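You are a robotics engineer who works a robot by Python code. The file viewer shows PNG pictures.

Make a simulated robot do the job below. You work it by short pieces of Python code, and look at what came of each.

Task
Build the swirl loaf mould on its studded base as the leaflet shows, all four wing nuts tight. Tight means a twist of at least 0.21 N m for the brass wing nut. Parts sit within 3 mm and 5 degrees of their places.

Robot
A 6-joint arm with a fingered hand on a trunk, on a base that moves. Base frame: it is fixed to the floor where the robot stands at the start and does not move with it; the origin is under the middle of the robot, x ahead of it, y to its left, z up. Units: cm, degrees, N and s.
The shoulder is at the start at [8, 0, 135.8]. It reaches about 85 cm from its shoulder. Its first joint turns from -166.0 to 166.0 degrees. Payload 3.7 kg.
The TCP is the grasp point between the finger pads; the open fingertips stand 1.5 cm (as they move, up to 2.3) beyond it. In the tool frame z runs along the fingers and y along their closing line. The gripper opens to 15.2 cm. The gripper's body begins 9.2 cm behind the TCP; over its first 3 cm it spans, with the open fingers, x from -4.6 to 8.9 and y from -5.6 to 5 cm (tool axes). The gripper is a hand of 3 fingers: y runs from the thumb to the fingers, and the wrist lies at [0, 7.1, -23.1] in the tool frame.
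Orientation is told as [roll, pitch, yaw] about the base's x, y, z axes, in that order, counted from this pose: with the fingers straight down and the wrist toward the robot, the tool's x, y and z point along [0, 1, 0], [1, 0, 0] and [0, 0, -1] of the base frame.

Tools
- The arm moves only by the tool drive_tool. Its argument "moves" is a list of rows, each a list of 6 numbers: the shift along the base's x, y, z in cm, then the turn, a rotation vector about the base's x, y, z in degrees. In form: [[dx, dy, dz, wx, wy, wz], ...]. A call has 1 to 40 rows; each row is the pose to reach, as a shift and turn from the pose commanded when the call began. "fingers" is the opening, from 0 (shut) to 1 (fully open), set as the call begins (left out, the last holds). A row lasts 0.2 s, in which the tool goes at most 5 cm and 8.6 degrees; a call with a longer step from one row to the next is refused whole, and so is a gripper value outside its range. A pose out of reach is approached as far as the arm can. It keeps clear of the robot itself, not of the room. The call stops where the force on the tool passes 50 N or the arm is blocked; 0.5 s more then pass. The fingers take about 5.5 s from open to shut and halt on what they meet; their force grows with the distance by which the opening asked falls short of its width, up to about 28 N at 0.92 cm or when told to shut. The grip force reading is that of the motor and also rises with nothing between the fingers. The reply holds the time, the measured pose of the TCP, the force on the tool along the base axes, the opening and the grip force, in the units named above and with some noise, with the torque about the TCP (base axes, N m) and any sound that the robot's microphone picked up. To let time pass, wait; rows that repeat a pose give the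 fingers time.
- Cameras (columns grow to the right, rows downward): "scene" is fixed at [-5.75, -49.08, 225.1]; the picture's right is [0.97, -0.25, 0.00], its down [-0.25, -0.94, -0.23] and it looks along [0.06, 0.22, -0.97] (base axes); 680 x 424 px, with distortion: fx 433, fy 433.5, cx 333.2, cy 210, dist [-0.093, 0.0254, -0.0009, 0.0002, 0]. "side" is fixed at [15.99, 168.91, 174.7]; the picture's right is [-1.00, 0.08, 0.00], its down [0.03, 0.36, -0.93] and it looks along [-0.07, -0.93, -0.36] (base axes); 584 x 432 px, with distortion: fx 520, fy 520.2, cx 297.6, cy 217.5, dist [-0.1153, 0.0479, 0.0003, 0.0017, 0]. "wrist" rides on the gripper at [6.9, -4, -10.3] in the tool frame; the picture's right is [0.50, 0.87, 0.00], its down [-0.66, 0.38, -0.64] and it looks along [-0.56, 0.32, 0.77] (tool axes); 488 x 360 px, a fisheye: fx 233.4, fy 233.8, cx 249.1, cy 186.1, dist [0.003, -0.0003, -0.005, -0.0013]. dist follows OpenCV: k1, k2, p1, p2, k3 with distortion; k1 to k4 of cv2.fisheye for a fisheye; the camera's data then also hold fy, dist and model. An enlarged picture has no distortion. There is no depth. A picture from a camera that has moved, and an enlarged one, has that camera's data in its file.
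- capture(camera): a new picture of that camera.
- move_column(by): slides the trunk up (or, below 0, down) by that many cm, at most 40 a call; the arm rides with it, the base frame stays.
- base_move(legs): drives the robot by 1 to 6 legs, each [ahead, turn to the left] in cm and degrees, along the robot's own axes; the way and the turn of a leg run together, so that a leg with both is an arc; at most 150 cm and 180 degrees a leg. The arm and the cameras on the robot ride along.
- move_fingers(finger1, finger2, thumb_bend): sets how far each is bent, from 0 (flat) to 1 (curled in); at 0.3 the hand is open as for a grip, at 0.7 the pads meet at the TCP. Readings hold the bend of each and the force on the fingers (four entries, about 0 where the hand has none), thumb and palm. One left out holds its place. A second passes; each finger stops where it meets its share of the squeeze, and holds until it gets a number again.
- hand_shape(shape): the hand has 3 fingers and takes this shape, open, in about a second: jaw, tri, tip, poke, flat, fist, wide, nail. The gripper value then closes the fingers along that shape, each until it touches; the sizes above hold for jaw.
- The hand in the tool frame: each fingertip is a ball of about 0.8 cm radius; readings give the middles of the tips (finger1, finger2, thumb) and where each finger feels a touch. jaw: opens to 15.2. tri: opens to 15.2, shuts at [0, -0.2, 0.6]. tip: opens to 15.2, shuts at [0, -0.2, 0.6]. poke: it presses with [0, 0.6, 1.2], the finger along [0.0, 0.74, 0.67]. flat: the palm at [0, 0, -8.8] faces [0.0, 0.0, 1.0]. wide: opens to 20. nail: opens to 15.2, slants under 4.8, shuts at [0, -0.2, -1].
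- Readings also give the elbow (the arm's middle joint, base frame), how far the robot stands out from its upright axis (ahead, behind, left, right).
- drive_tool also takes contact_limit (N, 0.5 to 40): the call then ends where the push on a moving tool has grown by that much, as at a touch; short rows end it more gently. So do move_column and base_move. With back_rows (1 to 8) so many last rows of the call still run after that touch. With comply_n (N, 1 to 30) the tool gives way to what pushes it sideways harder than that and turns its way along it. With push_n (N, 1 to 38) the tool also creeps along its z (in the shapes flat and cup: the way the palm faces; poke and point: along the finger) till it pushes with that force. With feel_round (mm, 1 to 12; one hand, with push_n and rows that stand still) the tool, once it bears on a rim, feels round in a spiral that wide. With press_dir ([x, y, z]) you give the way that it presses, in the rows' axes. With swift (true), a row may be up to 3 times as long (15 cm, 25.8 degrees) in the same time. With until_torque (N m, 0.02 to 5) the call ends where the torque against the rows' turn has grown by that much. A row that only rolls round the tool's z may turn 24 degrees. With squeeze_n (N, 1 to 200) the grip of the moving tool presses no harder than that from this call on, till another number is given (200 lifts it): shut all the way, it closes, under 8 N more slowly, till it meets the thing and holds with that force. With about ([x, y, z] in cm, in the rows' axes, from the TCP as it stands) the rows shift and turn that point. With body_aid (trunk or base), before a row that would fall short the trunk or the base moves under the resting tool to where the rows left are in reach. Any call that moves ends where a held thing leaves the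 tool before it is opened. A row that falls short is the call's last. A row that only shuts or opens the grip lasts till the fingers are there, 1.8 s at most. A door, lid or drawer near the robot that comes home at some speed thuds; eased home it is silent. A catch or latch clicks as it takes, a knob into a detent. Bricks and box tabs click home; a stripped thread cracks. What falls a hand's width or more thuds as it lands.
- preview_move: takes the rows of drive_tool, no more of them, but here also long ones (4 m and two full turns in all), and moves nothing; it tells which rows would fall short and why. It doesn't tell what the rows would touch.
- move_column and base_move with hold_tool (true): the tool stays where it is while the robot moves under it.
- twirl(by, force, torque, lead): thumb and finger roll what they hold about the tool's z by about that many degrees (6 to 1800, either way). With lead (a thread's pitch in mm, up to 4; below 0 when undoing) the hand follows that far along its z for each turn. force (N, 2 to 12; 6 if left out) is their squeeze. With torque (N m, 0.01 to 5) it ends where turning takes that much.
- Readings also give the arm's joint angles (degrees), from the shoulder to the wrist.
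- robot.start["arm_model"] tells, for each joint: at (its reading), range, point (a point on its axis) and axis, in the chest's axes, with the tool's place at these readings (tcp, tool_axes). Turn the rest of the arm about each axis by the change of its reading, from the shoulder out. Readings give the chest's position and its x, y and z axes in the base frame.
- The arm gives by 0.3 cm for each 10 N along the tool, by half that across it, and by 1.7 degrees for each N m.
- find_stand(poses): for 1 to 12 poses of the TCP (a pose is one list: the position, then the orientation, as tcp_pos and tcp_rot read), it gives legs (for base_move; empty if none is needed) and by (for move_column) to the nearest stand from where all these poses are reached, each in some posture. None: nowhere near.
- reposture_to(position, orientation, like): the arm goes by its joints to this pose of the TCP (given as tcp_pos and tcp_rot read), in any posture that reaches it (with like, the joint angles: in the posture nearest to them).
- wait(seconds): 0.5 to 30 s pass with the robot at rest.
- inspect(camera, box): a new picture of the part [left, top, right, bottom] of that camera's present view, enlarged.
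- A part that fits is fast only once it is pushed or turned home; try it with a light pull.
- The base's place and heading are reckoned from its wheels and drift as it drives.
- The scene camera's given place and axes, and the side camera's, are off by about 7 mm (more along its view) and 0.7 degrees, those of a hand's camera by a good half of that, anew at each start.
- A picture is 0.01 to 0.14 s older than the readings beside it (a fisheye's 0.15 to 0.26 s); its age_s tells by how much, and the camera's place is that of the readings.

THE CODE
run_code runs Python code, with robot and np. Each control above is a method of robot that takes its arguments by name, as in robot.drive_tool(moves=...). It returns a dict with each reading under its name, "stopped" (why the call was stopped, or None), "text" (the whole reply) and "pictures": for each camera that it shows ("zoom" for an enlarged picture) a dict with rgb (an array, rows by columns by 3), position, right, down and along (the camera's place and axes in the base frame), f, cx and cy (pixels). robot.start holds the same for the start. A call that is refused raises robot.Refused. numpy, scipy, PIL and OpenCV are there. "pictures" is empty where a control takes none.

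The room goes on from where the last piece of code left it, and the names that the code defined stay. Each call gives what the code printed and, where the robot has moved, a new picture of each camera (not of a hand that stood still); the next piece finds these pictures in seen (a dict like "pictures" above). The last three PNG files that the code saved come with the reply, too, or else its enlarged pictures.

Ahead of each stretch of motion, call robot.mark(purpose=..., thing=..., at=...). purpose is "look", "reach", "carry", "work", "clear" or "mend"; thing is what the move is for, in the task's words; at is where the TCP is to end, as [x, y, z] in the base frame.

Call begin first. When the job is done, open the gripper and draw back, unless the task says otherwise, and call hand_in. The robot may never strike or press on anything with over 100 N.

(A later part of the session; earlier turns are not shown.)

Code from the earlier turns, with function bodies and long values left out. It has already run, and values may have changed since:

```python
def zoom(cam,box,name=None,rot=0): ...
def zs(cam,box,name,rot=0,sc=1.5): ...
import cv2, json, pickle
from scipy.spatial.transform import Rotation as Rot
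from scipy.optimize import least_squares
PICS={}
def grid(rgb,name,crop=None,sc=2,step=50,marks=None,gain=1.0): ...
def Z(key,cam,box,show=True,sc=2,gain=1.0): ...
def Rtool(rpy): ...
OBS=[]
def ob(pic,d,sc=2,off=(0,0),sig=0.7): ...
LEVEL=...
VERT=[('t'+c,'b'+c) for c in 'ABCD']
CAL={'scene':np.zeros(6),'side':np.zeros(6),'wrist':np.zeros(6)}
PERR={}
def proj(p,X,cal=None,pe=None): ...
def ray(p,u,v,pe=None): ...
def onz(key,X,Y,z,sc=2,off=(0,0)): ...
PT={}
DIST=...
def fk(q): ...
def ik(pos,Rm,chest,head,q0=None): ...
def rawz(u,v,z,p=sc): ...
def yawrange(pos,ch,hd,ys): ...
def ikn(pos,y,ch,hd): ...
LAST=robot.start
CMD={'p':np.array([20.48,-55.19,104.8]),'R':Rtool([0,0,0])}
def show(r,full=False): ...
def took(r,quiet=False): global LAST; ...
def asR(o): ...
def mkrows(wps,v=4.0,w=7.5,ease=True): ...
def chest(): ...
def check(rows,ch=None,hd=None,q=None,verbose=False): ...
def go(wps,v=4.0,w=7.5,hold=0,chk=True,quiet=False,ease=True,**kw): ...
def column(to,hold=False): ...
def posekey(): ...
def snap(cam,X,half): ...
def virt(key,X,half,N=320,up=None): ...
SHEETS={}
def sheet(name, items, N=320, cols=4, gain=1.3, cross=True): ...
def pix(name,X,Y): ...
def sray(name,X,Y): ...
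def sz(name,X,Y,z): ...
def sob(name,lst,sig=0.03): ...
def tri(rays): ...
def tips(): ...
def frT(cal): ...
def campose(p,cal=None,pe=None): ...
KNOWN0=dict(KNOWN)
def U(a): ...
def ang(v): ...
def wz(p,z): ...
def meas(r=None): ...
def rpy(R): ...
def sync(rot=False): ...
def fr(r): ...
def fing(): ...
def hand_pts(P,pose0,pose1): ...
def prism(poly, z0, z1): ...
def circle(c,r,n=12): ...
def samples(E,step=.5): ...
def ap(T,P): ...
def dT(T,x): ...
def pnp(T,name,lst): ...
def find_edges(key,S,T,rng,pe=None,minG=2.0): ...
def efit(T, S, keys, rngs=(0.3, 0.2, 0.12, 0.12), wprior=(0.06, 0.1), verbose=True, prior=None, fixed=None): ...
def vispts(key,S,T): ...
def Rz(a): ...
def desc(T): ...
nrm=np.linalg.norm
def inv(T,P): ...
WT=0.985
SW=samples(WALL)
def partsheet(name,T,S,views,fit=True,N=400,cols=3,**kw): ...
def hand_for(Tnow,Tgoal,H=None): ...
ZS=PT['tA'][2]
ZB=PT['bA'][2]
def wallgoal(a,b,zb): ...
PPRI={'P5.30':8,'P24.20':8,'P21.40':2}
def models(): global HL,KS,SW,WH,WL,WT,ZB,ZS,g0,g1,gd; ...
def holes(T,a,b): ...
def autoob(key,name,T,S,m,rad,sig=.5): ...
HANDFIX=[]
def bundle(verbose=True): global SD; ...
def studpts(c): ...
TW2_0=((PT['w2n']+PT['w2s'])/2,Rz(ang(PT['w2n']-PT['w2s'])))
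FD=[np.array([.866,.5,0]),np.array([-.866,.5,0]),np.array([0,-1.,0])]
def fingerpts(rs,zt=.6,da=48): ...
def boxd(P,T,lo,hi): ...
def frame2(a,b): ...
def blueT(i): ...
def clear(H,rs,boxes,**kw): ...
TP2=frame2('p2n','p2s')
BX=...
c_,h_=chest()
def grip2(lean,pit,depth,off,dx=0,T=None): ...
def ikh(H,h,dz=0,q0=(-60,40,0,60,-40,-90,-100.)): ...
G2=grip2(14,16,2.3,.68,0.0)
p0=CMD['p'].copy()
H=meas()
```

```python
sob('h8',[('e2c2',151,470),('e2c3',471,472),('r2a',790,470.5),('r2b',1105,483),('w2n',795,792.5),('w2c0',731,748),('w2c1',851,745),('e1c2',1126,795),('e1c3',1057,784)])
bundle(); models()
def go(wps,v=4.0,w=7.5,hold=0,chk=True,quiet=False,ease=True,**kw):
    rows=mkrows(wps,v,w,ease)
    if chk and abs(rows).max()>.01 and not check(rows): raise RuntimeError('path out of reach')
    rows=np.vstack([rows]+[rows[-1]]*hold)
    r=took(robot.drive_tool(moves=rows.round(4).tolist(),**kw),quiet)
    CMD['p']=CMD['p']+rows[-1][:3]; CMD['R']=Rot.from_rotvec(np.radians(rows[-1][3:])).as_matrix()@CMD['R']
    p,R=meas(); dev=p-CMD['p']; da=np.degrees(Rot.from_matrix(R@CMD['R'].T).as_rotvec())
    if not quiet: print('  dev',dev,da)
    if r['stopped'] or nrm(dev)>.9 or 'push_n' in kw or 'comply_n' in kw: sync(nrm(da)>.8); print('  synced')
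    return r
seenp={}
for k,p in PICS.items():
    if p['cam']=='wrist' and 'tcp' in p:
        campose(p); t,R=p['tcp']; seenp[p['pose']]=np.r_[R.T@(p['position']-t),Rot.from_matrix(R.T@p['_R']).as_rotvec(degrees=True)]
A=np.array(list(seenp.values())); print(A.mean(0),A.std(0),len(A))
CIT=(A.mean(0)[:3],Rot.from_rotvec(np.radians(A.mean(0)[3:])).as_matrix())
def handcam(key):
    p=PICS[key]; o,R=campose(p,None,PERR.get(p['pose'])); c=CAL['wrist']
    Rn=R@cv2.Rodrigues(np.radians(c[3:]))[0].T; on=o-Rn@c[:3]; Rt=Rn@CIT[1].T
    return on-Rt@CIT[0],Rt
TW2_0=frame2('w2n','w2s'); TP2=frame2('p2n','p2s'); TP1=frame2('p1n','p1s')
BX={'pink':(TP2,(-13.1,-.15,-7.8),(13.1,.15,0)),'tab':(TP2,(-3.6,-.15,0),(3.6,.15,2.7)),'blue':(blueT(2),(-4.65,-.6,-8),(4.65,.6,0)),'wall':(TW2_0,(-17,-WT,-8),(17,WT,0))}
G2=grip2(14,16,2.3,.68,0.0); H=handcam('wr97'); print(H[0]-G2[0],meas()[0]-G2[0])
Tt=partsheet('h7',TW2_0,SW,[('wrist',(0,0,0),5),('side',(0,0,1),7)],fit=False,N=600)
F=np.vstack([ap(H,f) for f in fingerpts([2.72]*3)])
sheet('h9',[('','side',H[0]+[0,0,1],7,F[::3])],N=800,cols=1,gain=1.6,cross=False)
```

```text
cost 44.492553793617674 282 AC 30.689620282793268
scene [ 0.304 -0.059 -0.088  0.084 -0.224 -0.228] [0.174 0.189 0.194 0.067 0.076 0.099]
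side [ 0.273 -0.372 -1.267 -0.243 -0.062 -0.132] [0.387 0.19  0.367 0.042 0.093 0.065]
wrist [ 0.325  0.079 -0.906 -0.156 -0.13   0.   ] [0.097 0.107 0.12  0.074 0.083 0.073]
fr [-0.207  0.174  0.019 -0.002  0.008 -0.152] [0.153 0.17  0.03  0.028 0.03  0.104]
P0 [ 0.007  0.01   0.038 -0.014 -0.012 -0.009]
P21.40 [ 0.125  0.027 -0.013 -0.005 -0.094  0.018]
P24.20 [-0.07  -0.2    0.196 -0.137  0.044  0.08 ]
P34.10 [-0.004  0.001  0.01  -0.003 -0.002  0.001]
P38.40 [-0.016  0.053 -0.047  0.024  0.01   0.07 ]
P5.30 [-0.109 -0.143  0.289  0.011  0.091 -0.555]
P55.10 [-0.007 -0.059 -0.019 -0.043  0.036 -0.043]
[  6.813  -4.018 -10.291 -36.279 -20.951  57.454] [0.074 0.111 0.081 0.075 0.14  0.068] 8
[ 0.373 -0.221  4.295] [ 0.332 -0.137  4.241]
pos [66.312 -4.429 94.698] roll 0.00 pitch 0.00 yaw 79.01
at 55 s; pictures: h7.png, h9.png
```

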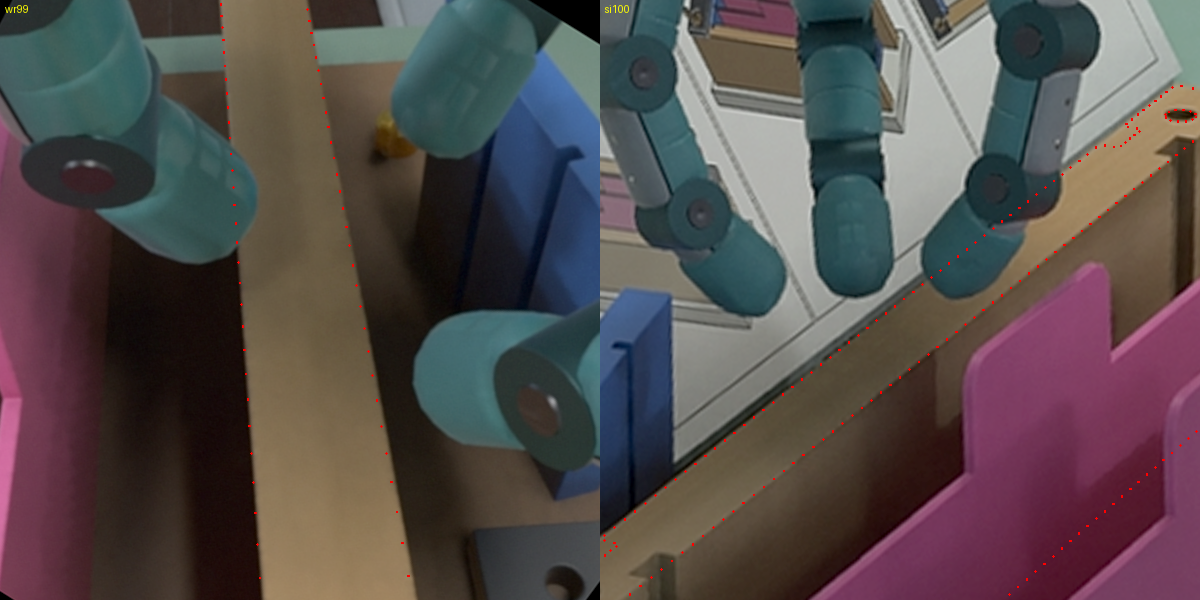

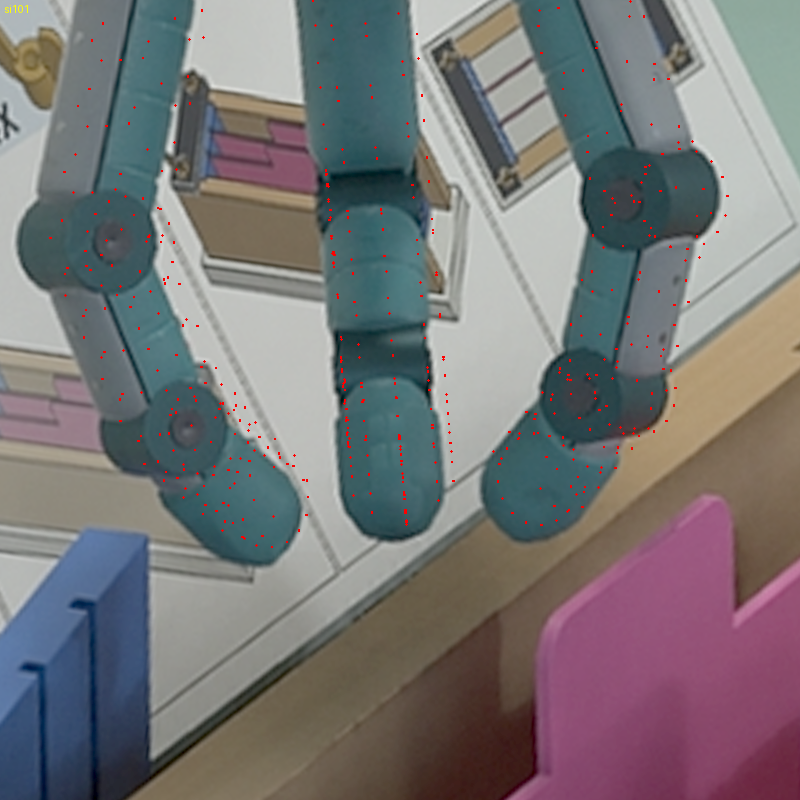

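```python
def topix(name,i,P):
    T,N,cols=SHEETS[name]; lab,key,Hm,x0,y0=T[i]; uv=proj(PICS[key],np.atleast_2d(P),None,PERR.get(PICS[key].get('pose'))); w=np.c_[uv,np.ones(len(uv))]@np.linalg.inv(Hm).T; return w[:,:2]/w[:,2:]+[x0,y0]
print(topix('h9',0,ap(H,[[0,0,-4.2],[0,0,-.8],[0,0,.6]])))
print(topix('h9',0,ap(H,LAST['fingertips'])))
sheet('h10',[('','wrist',ap(H,FD[0]*4.3+[0,0,-1.3]),3.5),('','wrist',ap(H,FD[2]*4.3+[0,0,-1.3]),3.5),('','wrist',ap(H,FD[1]*4.3+[0,0,-1]),3.5),('','scene',ap(H,[0,0,-2]),7)],N=600,cols=2,gain=1.8,cross=False)
```

```text
[[380.286 213.808]
 [396.247 407.066]
 [402.814 486.57 ]]
[[532.954 481.284]
 [264.636 504.4  ]
 [398.59  477.79 ]]
at 55 s; pictures: h10.png
```

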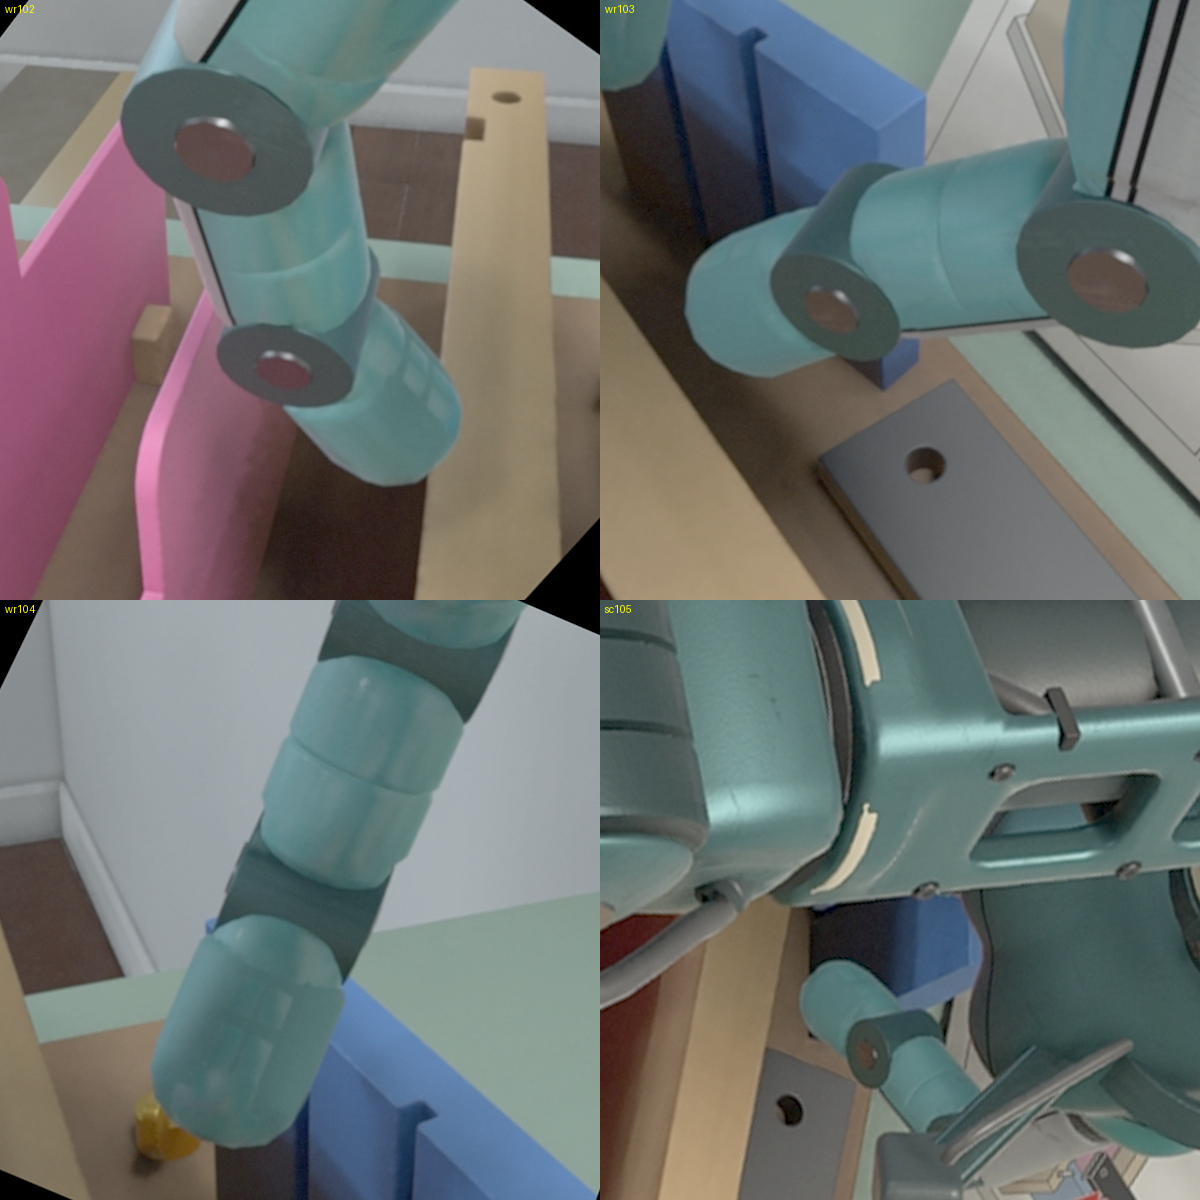

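```python
JO=[('h10',218,141,0,1,1),('h10',285.5,364.5,0,0,1),('h10',836,306.5,2,0,1),('h10',1110,271,2,1,1),('h10',869,1052.5,2,0,1),
('h9',111,241,1,1,1),('h9',185,430,1,0,1),('h9',624,199,0,1,1),('h9',580,396,0,0,1),('h9',87,241,1,1,0),('h9',650.5,197,0,1,0),('h9',369,222,2,1,0),('h9',163,429,1,0,0),('h9',603.5,395,0,0,0),('h9',383,375,2,0,0)]
RY=[sray(n,X,Y) for n,X,Y,*_ in JO]
def f(x):
    Hh=dT(H,x); r=[]
    for (o,d),(n,X,Y,fi,j,face) in zip(RY,JO):
        s=np.cross([0,0,1],FD[fi]); sg=-np.sign((Hh[1]@s)@d)
        r.append(np.cross(ap(Hh,FD[fi]*x[6+2*j]+[0,0,x[7+2*j]]+face*sg*x[10]*s)-o,d)/.03)
    return np.r_[np.concatenate(r),x[3:6]/.15]
s=least_squares(f,np.r_[np.zeros(6),4.3,-.8,5.4,-4.2,.9]); print(s.x,s.cost,np.sqrt(np.diag(np.linalg.inv(s.jac.T@s.jac))))
print('in tool',H[1].T@s.x[:3],'in cam',campose(PICS['wr97'])[1].T@s.x[:3])
```

```text
[ -3.262   6.602 -18.292   0.147  -0.403   0.353   4.257 -20.633   5.658 -23.846   0.77 ] 360.5663242796418 [ 25933.309  47443.298 139034.133      0.108      0.096      0.104      0.014 149177.382      0.014 149177.387      0.021]
in tool [-0.347  0.279 19.714] in cam [  0.1   -12.405  15.328]
at 55 s; pictures: none, as the robot has not moved
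```

```python
s=least_squares(lambda x:np.r_[f(x),(H[1][:,2]@x[:3])/.01],np.r_[np.zeros(6),4.3,-.8,5.4,-4.2,.9],loss='soft_l1'); print(s.x,s.cost)
print('in tool',H[1].T@s.x[:3],'in cam',campose(PICS['wr97'])[1].T@s.x[:3])
for j,r_ in zip(JO,s.fun[:45].reshape(-1,3)): print(j,r_*.03)
print(tri([RY[2],RY[4]]),inv(H,tri([RY[2],RY[4]])[0]))
```

```text
[ 0.186  0.192  0.03   0.104 -0.18   0.072  4.38  -0.845  5.619 -4.173  0.797] 92.82635664339509
in tool [-0.233  0.134  0.   ] in cam [-0.001  0.205  0.174]
('h10', 218, 141, 0, 1, 1) [-0.065 -0.004  0.001]
('h10', 285.5, 364.5, 0, 0, 1) [-0.03   0.002  0.003]
('h10', 836, 306.5, 2, 0, 1) [ 0.53  -0.178  0.159]
('h10', 1110, 271, 2, 1, 1) [-0.162 -0.    -0.123]
('h10', 869, 1052.5, 2, 0, 1) [ 0.512 -0.211  0.229]
('h9', 111, 241, 1, 1, 1) [-0.011  0.011 -0.033]
('h9', 185, 430, 1, 0, 1) [ 0.041 -0.003  0.034]
('h9', 624, 199, 0, 1, 1) [-0.014 -0.022  0.044]
('h9', 580, 396, 0, 0, 1) [-0.01   0.003 -0.013]
('h9', 87, 241, 1, 1, 0) [-0.022 -0.006 -0.003]
('h9', 650.5, 197, 0, 1, 0) [-0.012  0.008 -0.026]
('h9', 369, 222, 2, 1, 0) [ 0.204  0.069 -0.02 ]
('h9', 163, 429, 1, 0, 0) [ 0.02  -0.007  0.03 ]
('h9', 603.5, 395, 0, 0, 0) [ 0.025  0.022 -0.035]
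('h9', 383, 375, 2, 0, 0) [-0.374 -0.107 -0.007]
(array([68.3  , -8.672, 96.624]), [0.005, 0.005]) [ 0.291 -3.717 -0.895]
at 55 s; pictures: none, as the robot has not moved
```

```python
Htrue=dT(H,np.r_[s.x[:3],0,0,0]); o_,R_=campose(PICS['wr97'],None,PERR['P55.10'])
CIT=(np.array([6.9,-4.0,-10.3]),CIT[1])
WCAL=CIT[1].T@(inv(Htrue,o_)-CIT[0]); print(WCAL)
WZ=CIT[1].T@np.array([0,0,1.])
def bundle(verbose=True):
    names=sorted({o[1] for o in OBS}); idx={n:i for i,n in enumerate(names)}
    cams=['scene','side','wrist','fr']
    pri={'scene':[.5,.5,.9,.5,.5,.5],'side':[.5,.5,.9,.5,.5,.5],'wrist':[.35,.35,.7,.4,.4,.4],'fr':[2,2,.03,.03,.03,2]}
    pics=sorted({o[0] for o in OBS}); wp=sorted({PICS[k].get('pose',k) for k in pics if PICS[k]['cam']=='wrist'})
    grp={}
    for o in OBS: grp.setdefault(PICS[o[0]].get('pose',PICS[o[0]]['cam']),[]).append(o)
    arr={g:(PICS[v[0][0]],np.array([idx[o[1]] for o in v]),np.array([[(o[2]-PICS[o[0]]['cx'])/PICS[o[0]]['f'],(o[3]-PICS[o[0]]['cy'])/PICS[o[0]]['f']] for o in v]),np.array([o[4]/PICS[o[0]]['f'] for o in v])) for g,v in grp.items()}
    x0=np.concatenate([CAL[c] for c in cams]+[PERR.get(k,np.zeros(6)) for k in wp]+[PT[n] for n in names])
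    n0=24+6*len(wp)
    def un(x): return {c:x[6*i:6*i+6] for i,c in enumerate(cams)},{k:x[24+6*i:30+6*i] for i,k in enumerate(wp)},x[n0:].reshape(-1,3)
    def res(x):
        cal,pe,P=un(x); r=[]
        for g,(p,i,uv,s) in arr.items():
            o,R=campose(p,cal,pe.get(g)); q=(P[i]-o)@R; r.append(((q[:,:2]/q[:,2:]-uv)/s[:,None]).ravel())
        for c in cams: r.append(cal[c]/pri[c])
        d=cal['wrist'][:3]-WCAL; r.append((d-WZ*(d@WZ))/.04)
        for k in wp: r.append(pe[k]/np.array([.06,.06,.06,.08,.08,.08])/PPRI.get(k,1))
        for g in LEVEL:
            z=np.array([P[idx[n],2] for n in g if n in idx]); r.append((z-z.mean())/.015)
        for a,b in VERT:
            if a in idx and b in idx: r.append((P[idx[a],:2]-P[idx[b],:2])/.01)
        A,t=frT(cal)
        for n,v in KNOWN0.items(): r.append((P[idx[n]]-A@v-t)/.12)
        for a,Ha,b,Hb in HANDFIX: r.append((inv(Ha,P[idx[a]])-inv(Hb,P[idx[b]]))/.1)
        for a,b,c,d in DIST: r.append([(np.linalg.norm(P[idx[a]]-P[idx[b]])-np.linalg.norm(P[idx[c]]-P[idx[d]]))/.01])
        return np.concatenate(r)
    s=least_squares(res,x0,loss='soft_l1',f_scale=2)
    cal,pe,P=un(s.x); CAL.update({k:v.copy() for k,v in cal.items()}); PERR.update(pe)
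    for n in names: PT[n]=P[idx[n]].copy()
    sd=np.sqrt(np.diag(np.linalg.pinv(s.jac.T@s.jac)))
    if verbose:
        print('cost',s.cost,len(s.fun)-len(x0),'AC',nrm(PT['tA']-PT['tC'])); 
        for i,c in enumerate(cams): print(c,CAL[c],sd[6*i:6*i+6])
        for k in wp: print(k,pe[k])
        for o in OBS:
            e=proj(PICS[o[0]],PT[o[1]],None,PERR.get(PICS[o[0]].get('pose',o[0])))-o[2:4]
            if np.linalg.norm(e)>2.2*o[4]: print('  res',o[0],o[1],e,round(o[4],1))
bundle(); models()
TW2_0=frame2('w2n','w2s'); G2=grip2(14,16,2.3,.68,0.0); H=handcam('wr97'); print(H[0]-G2[0],meas()[0]-G2[0])
d=G2[0]-H[0]; d[2]=-0.7
go([(CMD['p']+d,None)],v=.5,hold=3)
H=meas(); print(H[0]-G2[0]); F=np.vstack([ap(H,f_) for f_ in fingerpts([2.72]*3)])
sheet('h9',[('','side',H[0]+[0,0,1],7,F[::3]),('','wrist',H[0]-[0,0,1],5,np.vstack([ap(TW2_0,[(x,y,z) for x in (-2.3,0,2.3) for y in (-WT,WT) for z in np.arange(0,2,.25)])]))],N=700,cols=2,gain=1.6,cross=False)
```

```text
[ 0.266 -0.081 -1.03 ]
cost 43.95423351033868 285 AC 30.680564305270423
scene [ 0.284 -0.072 -0.072  0.089 -0.252 -0.242] [0.177 0.189 0.208 0.067 0.075 0.102]
side [ 0.374 -0.353 -1.212 -0.237 -0.07  -0.143] [0.397 0.195 0.391 0.042 0.097 0.065]
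wrist [ 0.277 -0.051 -1.033 -0.184 -0.139  0.011] [0.038 0.082 0.097 0.077 0.087 0.078]
fr [-0.187 -0.05   0.013 -0.003  0.006 -0.172] [0.111 0.115 0.029 0.029 0.03  0.108]
P0 [ 0.039 -0.011  0.034 -0.041 -0.022 -0.025]
P21.40 [ 0.16   0.028 -0.023 -0.028 -0.078  0.025]
P24.20 [-0.054 -0.202  0.188 -0.158  0.066  0.087]
P34.10 [-0.008  0.001  0.011 -0.004  0.001  0.002]
P38.40 [-0.023  0.065 -0.071  0.014  0.021  0.087]
P5.30 [-0.078  0.075  0.288 -0.007  0.122 -0.526]
P55.10 [-0.004 -0.071  0.002 -0.041  0.038 -0.045]
[ 0.538 -0.043  4.285] [0.408 0.039 4.231]
  j3 min 33 j5 min -98 j6 -98..-98 elbow z min 121
t 56.1 pos [66.9  -4.96 96.43] rot [  4.6 -20.8 106.3] F [-0.4 -0.1 -0.1] T [ 0.01 -0.02  0.03] w 3.83 ff 0.0 [0.  0.  0.  0.  0.3 0. ]  
    mean force: [0.34, 0.0, 0.17]
    joints allow a turn about the tool's z of: [0.0, -80.0]
  dev [0.03  0.079 0.056] [ 0.115 -0.018  0.218]
[-0.068  0.047  3.612]
at 56 s; pictures: scene, wrist, side, h9.png
```

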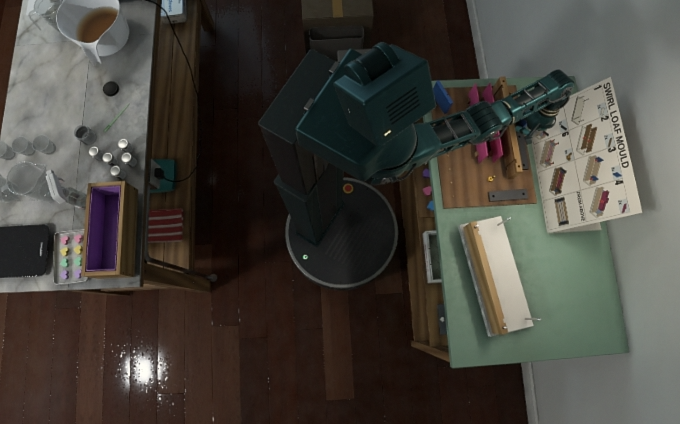

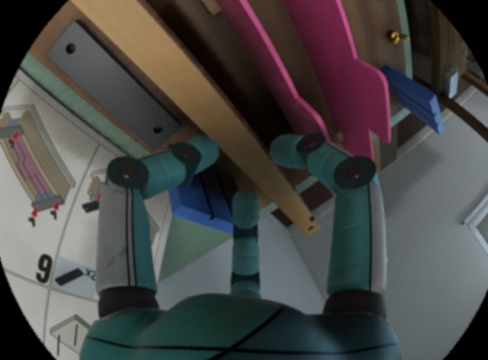

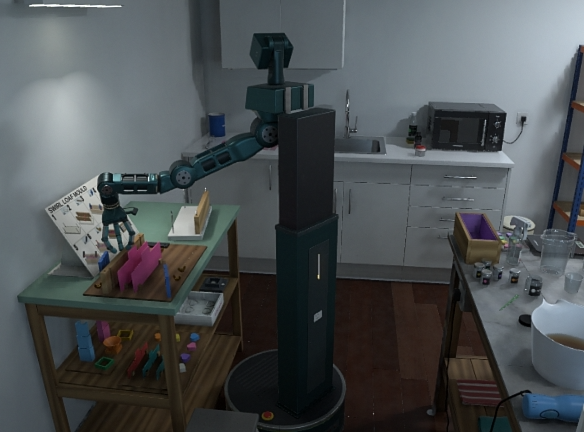

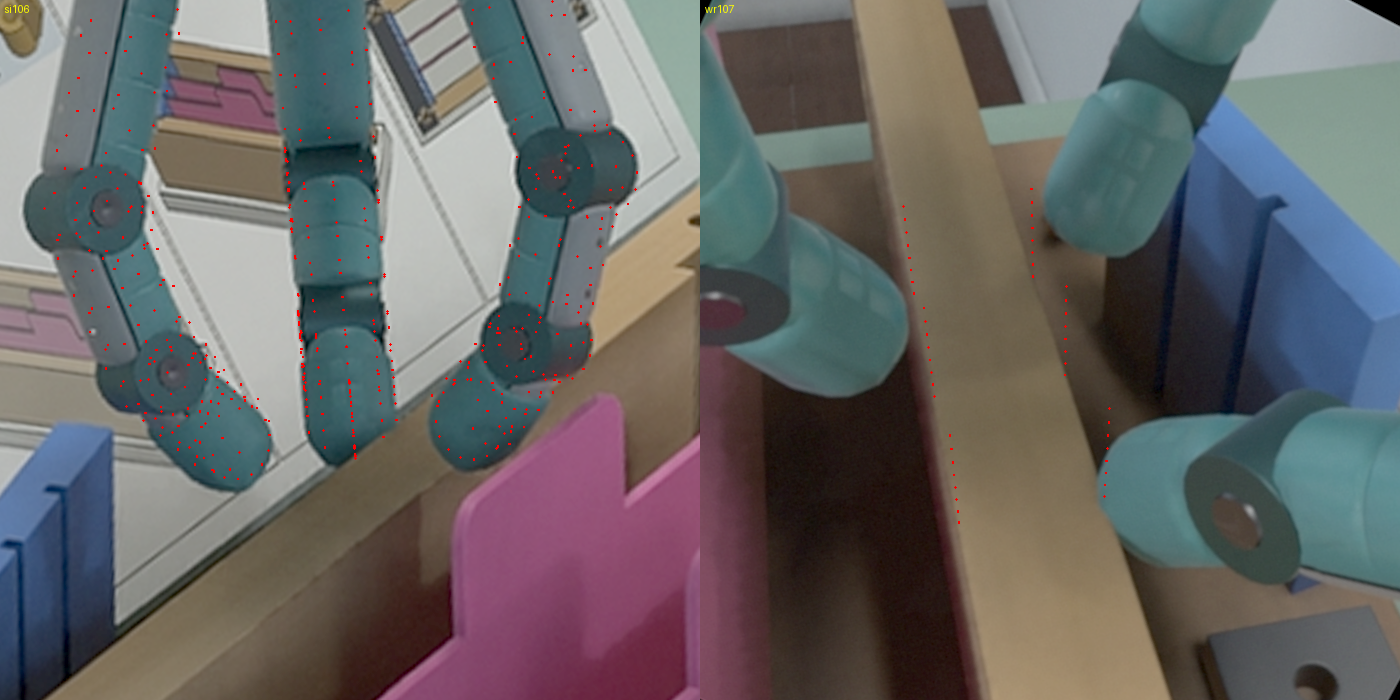

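```python
go([(CMD['p']+[.12,-.02,0],None)],fingers=fr(2.9),hold=1)
r=took(robot.move_column(by=-3.6,contact_limit=3)); CMD['p']=CMD['p']-[0,0,3.6]; fing()
H=meas(); print(H[0]-G2[0])
sheet('h9',[('','side',H[0]+[0,0,1],8,ap(TW2_0,SW[:,:3])),('','wrist',H[0]+[0,0,1],8,ap(TW2_0,SW[:,:3]))],N=700,cols=2,gain=1.6,cross=False)
```

```text
j3 min 34 j5 min -97 j6 -98..-98 elbow z min 122
t 56.6 pos [67.07 -5.02 96.38] rot [  4.6 -20.7 106.4] F [-0.2 -0.5 -0.2] T [ 0.   -0.03  0.03] w 4.21 ff 0.0 [0.  0.  0.1 0.  0.1 0.1]  
    joints allow a turn about the tool's z of: [0.0, -80.0]
  dev [0.036 0.045 0.012] [0.095 0.007 0.229]
t 59.3 pos [66.99 -4.89 92.78] rot [  4.8 -20.7 106.3] F [-0.7  0.1  0.8] T [-0.01  0.06 -0.01] w 4.24 ff 0.1 [0.1 0.1 0.  0.1 0.  0. ]  
  r [2.902 3.026 2.94 ] z [0.61 0.61 0.58] [0.59, 0.59, 0.59]
[-0.037  0.05  -0.014]
at 59 s; pictures: scene, wrist, side, h9.png
```

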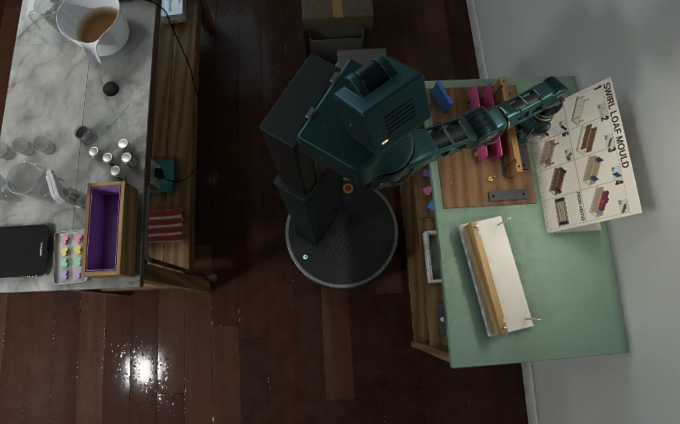

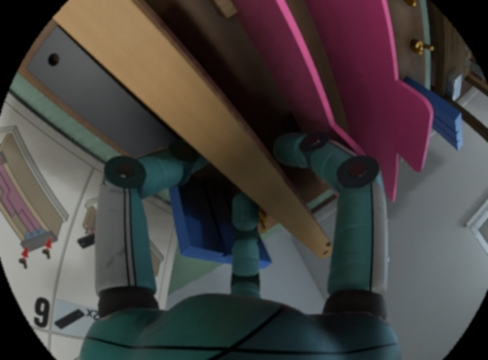

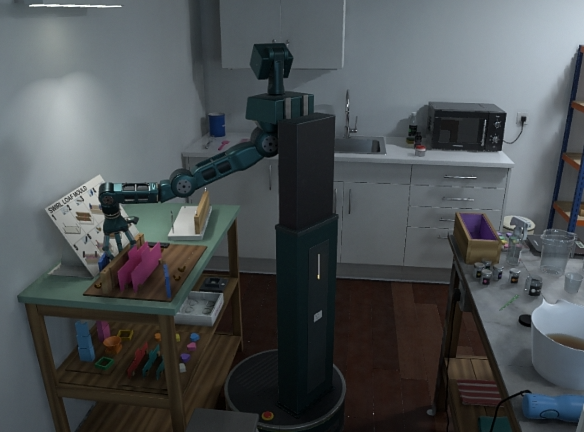

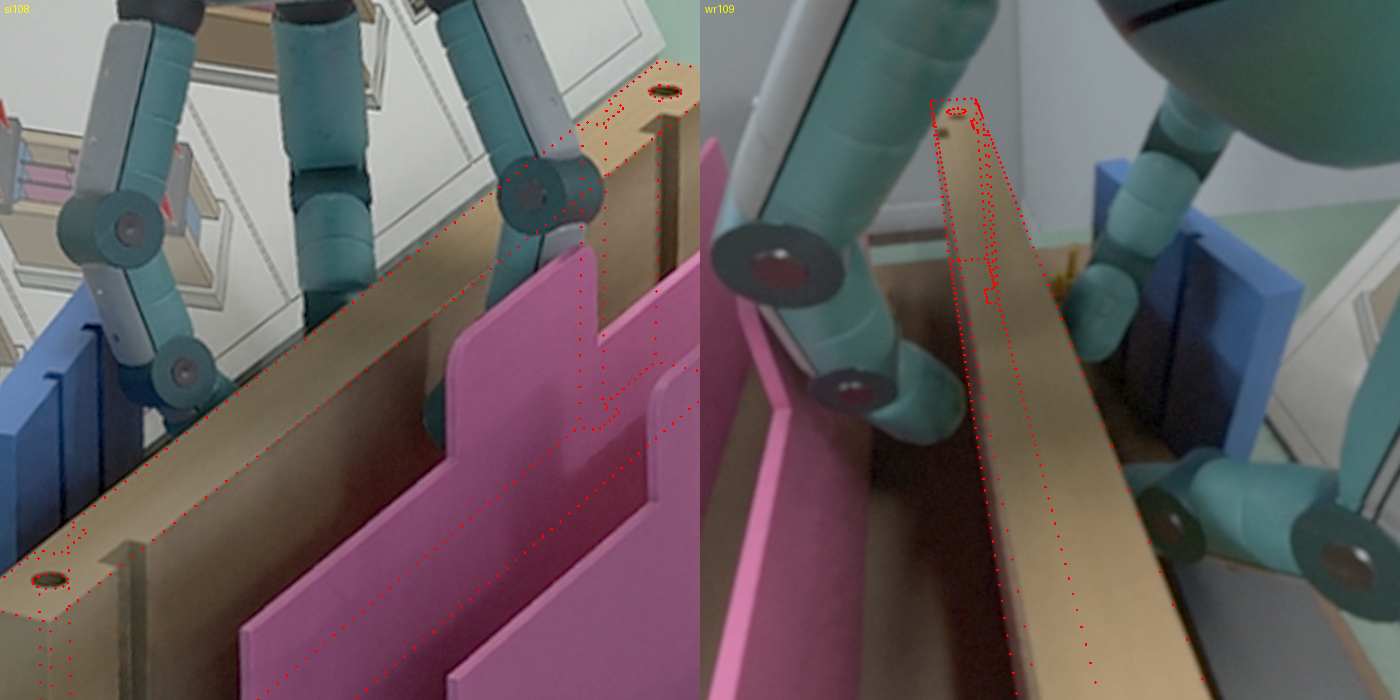

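```python
SW2=SW*np.array([1,-1,1]*4)
r=took(robot.move_fingers(finger1=0.68,finger2=0.64,thumb_bend=0.628)); fing()
T=partsheet('h7',TW2_0,SW2,[('scene',(-13,0,-4),6),('side',(14,0,-4),6),('wrist',(0,0,0),8)],rngs=(.5,.3,.2,.12,.1)); print(desc(TW2_0))
```

```text
t 60.6 pos [66.92 -5.08 92.79] rot [  4.6 -20.7 106.4] F [-1.3 -0.1  1.1] T [ 0.   -0.01  0.07] w 2.37 ff 7.1 [7.3 2.3 0.1 0.1 4.3 0.1]  
    mean force: [-0.6, -0.42, 0.56]
    touch: [[1.43, 0.86, 0.96], [-1.25, 1.25, 1.02], [0.5, -2.01, 0.7]]
  r [2.13 1.95 2.29] z [0.94 0.58 0.59] [0.61, 0.64, 0.62]
efit [ 0.102 -0.037  0.037 -0.046  0.473 -0.178] wrist [-0.009  0.003 -0.035  0.002 -0.055 -0.091] sc110:194/208(0.013) si111:201/264(0.020) wr112:96/126(0.023)
pos [66.338 -4.641 94.745] roll 0.46 pitch 0.14 yaw 78.83
pos [66.236 -4.604 94.708] roll 0.00 pitch 0.00 yaw 79.01
at 61 s; pictures: scene, wrist, side, h7.png
```

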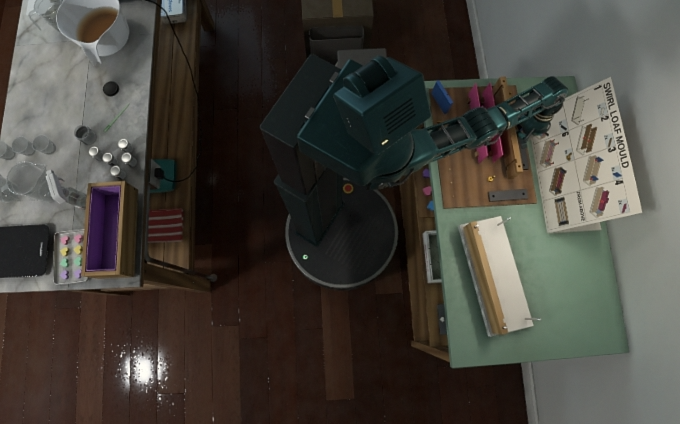

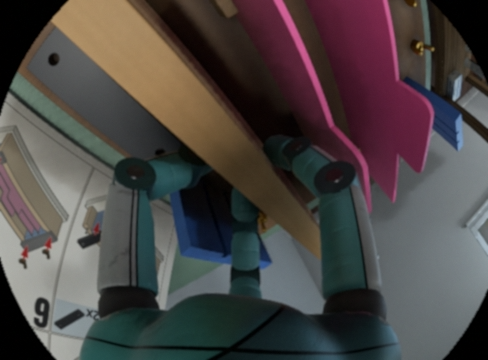

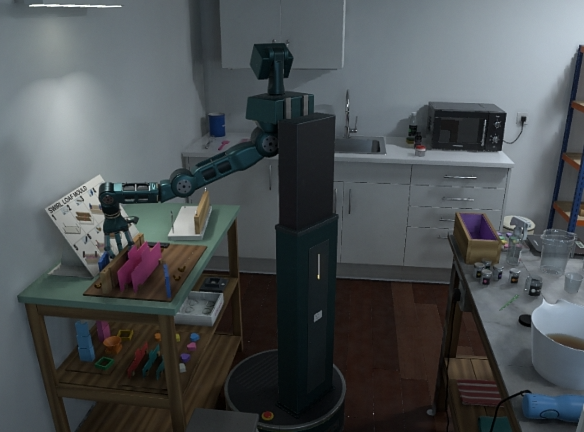

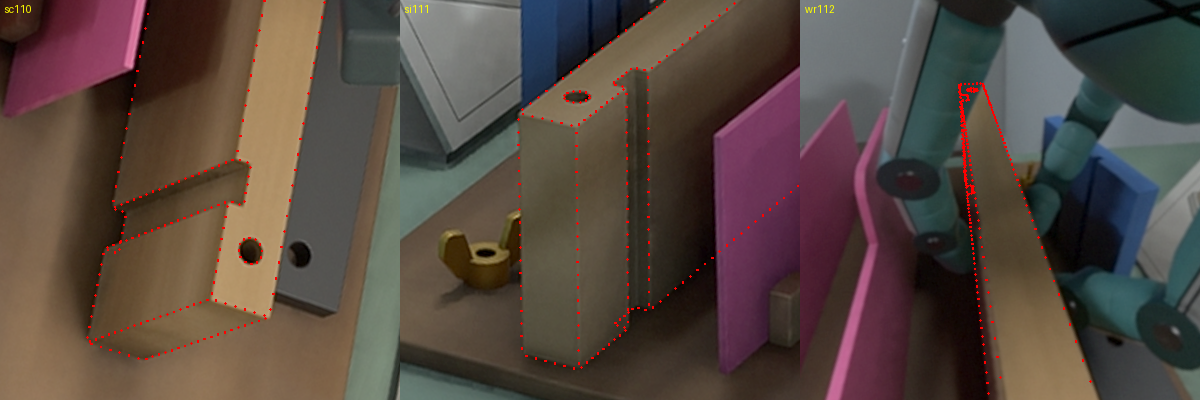

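```python
r=took(robot.move_fingers(finger1=0.75,finger2=0.665,thumb_bend=0.645)); fing()
T=partsheet('h7',T,SW2,[('scene',(-13,0,-4),6),('side',(14,0,-4),6),('wrist',(0,0,0),8)],rngs=(.5,.3,.2,.12,.1))
```

```text
t 61.9 pos [66.93 -5.08 92.78] rot [  4.7 -20.7 106.4] F [ 0.5 -1.1  0.6] T [-0.07 -0.03 -0.03] w 2.32 ff 9.0 [9.5 5.3 0.  0.1 4.2 0.1]  
    mean force: [0.52, -0.54, 0.7]
    touch: [[1.52, 0.9, 0.92], [-1.16, 1.22, 1.28], [0.51, -1.88, 0.87]]
  r [2.351 1.776 2.181] z [0.97 0.68 0.87] [0.61, 0.65, 0.65]
efit [-0.134  0.034 -0.01  -0.064 -0.5   -0.009] wrist [ 0.074 -0.015 -0.007  0.022 -0.031 -0.159] sc113:188/210(0.014) si114:207/266(0.020) wr115:84/95(0.019)
pos [66.204 -4.607 94.735] roll -0.05 pitch 0.10 yaw 78.82
at 62 s; pictures: scene, wrist, side, h7.png
```

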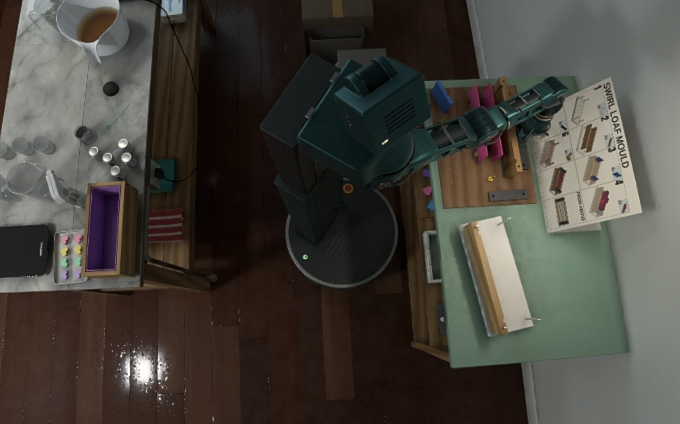

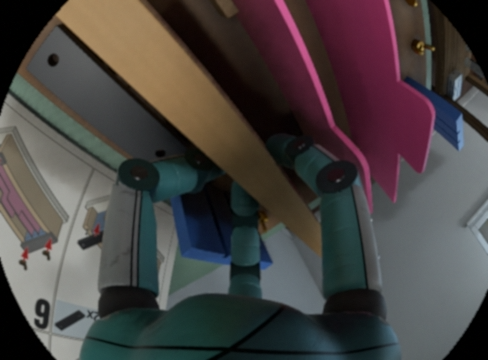

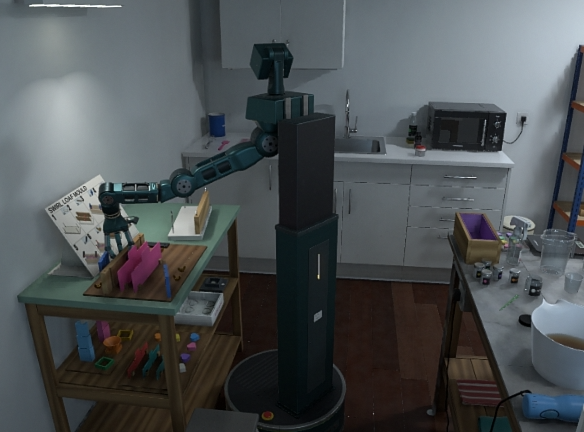

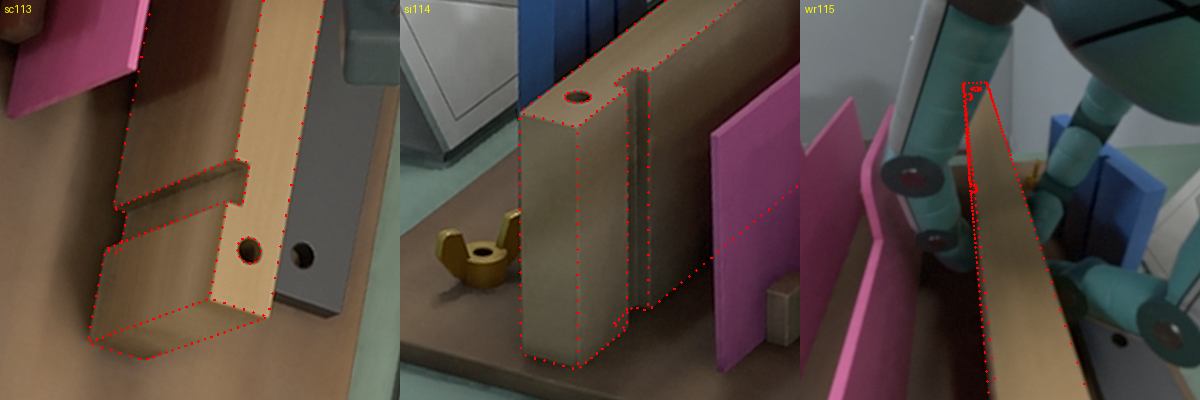

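```python
robot.mark(purpose='carry',thing='second side wall',at=[52.9,-51.1,94.6])
column(LAST['chest position'][2]+2); fing()
T=partsheet('h7',(T[0]+[0,0,1.8],T[1]),SW2,[('scene',(-13,0,-4),6),('side',(14,0,-4),6),('side',(-14,0,-4),6)],rngs=(.8,.5,.3,.2,.12,.1))
```

```text
t 62.9 pos [66.99 -4.93 94.7 ] rot [  4.7 -20.7 106.4] F [-0.6 -0.3 -3.6] T [-0.01 -0.03 -0.04] w 2.31 ff 10.5 [10.2  6.2  0.   0.   4.4  0. ]  
    touch: [[1.37, 0.79, 0.88], [-1.09, 1.24, 0.91], [0.45, -1.87, 0.8]]
  chest [7.14, -13.0, 133.27] dev [-0.021  0.042 -0.059]
  r [2.075 1.952 2.18 ] z [0.96 0.62 0.73] [0.62, 0.64, 0.63]
efit [ 0.391 -0.07  -0.095  1.289  5.989  0.497] wrist [0. 0. 0. 0. 0. 0.] sc116:200/214(0.016) si117:223/268(0.016) si118:251/283(0.013)
pos [66.595 -4.678 96.44 ] roll 6.08 pitch -0.03 yaw 79.32
at 63 s; pictures: scene, wrist, side, h7.png
```

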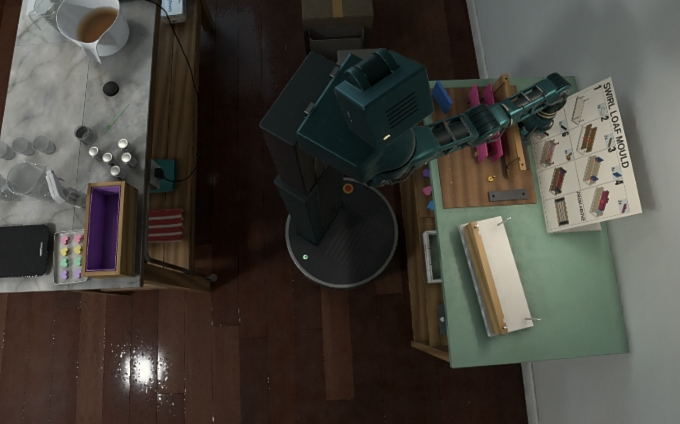

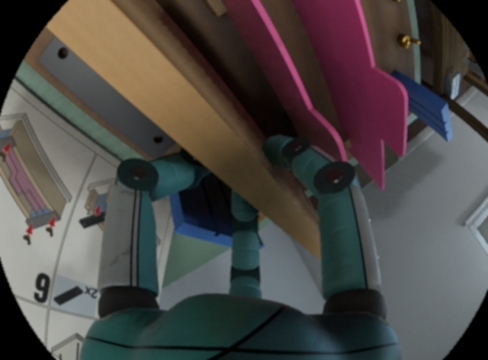

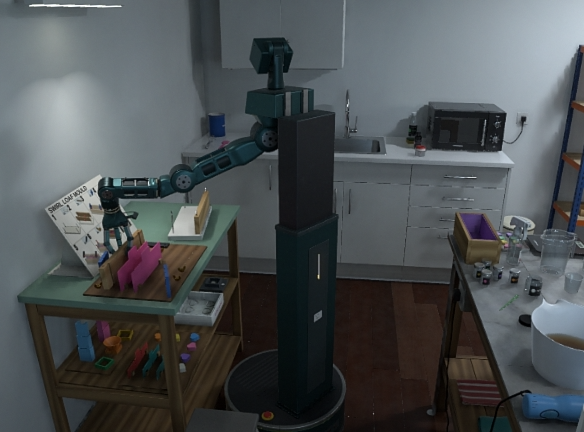

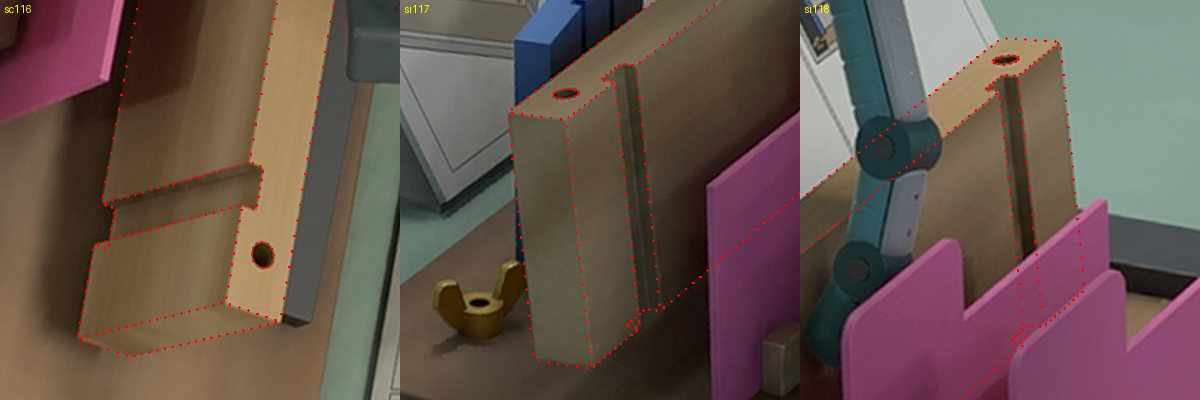

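```python
column(LAST['chest position'][2]+11.7); fing()
T=partsheet('h6',(T[0]+[0,0,11.7],T[1]),SW2,[('scene',(-13,0,-4),6),('side',(14,0,-4),6),('side',(-14,0,-4),6)],rngs=(.8,.5,.3,.2,.12,.1))
assert abs(T[0][2]-108.1)<.4
Tg=wallgoal('B','D',ZS+0.7); hp,hR=hand_for(T,Tg); print(hp,rpy(hR))
robot.mark(purpose='carry',thing='second side wall',at=(hp-[0,0,10.9]).tolist())
go([((hp+CMD['p'])/2+[1,0,1.5],Rot.from_matrix([hR,CMD['R']]).mean().as_matrix()),(hp+[1,4,.9],hR),(hp,hR)],v=2.8,w=3,hold=4); fing()
T=partsheet('h7',Tg,SW2,[('scene',(-13,0,-5),6),('side',(14,0,-5),6),('side',(-14,0,-5),6),('scene',(13,0,-5),6)],rngs=(.8,.5,.3,.2,.12,.1),cols=2); holes(T,'B','D')
```

```text
t 64.8 pos [ 66.98  -4.93 106.43] rot [  4.6 -20.7 106.2] F [ 0.2 -1.  -3.3] T [ 0.04 -0.02 -0.01] w 2.28 ff 11.1 [10.3  6.2  0.   0.1  4.4  0. ]  
    touch: [[1.39, 0.75, 0.93], [-1.08, 1.12, 0.9], [0.53, -1.9, 0.73]]
  chest [7.17, -12.98, 145.11] dev [-0.031  0.042 -0.029]
  r [2.075 1.952 2.18 ] z [0.96 0.62 0.73] [0.62, 0.64, 0.63]
efit [-0.005  0.001  0.083 -0.04  -0.457 -0.04 ] wrist [0. 0. 0. 0. 0. 0.] sc119:145/213(0.026) si120:280/344(0.017) si121:295/353(0.012)
pos [ 66.59   -4.677 108.223] roll 5.62 pitch -0.07 yaw 79.28
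[ 52.732 -51.023 105.668] [ -0.59  -17.964 116.273]
  j3 min 40 j5 min -108 j6 -157..-100 elbow z min 121
t 69.8 pos [ 52.55 -50.98 105.74] rot [ -0.6 -18.  116.3] F [-0.1  0.9 -3.9] T [ 0.01 -0.04  0.01] w 2.27 ff 10.6 [10.3  6.1  0.   0.1  4.1  0. ]  
    mean force: [-0.09, 0.01, -3.67]
    touch: [[1.41, 0.78, 0.92], [-1.1, 1.23, 0.79], [0.52, -1.84, 0.71]]
    joints allow a turn about the tool's z of: [70.0, -10.0]
  dev [-0.198  0.018  0.037] [0.028 0.055 0.076]
  r [2.075 1.849 2.18 ] z [0.96 0.59 0.73] [0.62, 0.65, 0.63]
efit [-0.166 -0.17   0.137  0.349  0.916 -0.044] wrist [0. 0. 0. 0. 0. 0.] sc122:166/177(0.020) si123:333/384(0.009) si124:338/390(0.011) sc125:90/129(0.030)
pos [ 51.935 -50.954 107.515] roll 0.93 pitch -0.31 yaw 87.65
  hole-stud N [-0.283 -0.121  0.921] S [-0.308 -0.12   0.749]
at 70 s; pictures: scene, wrist, side, h6.png, h7.png
```

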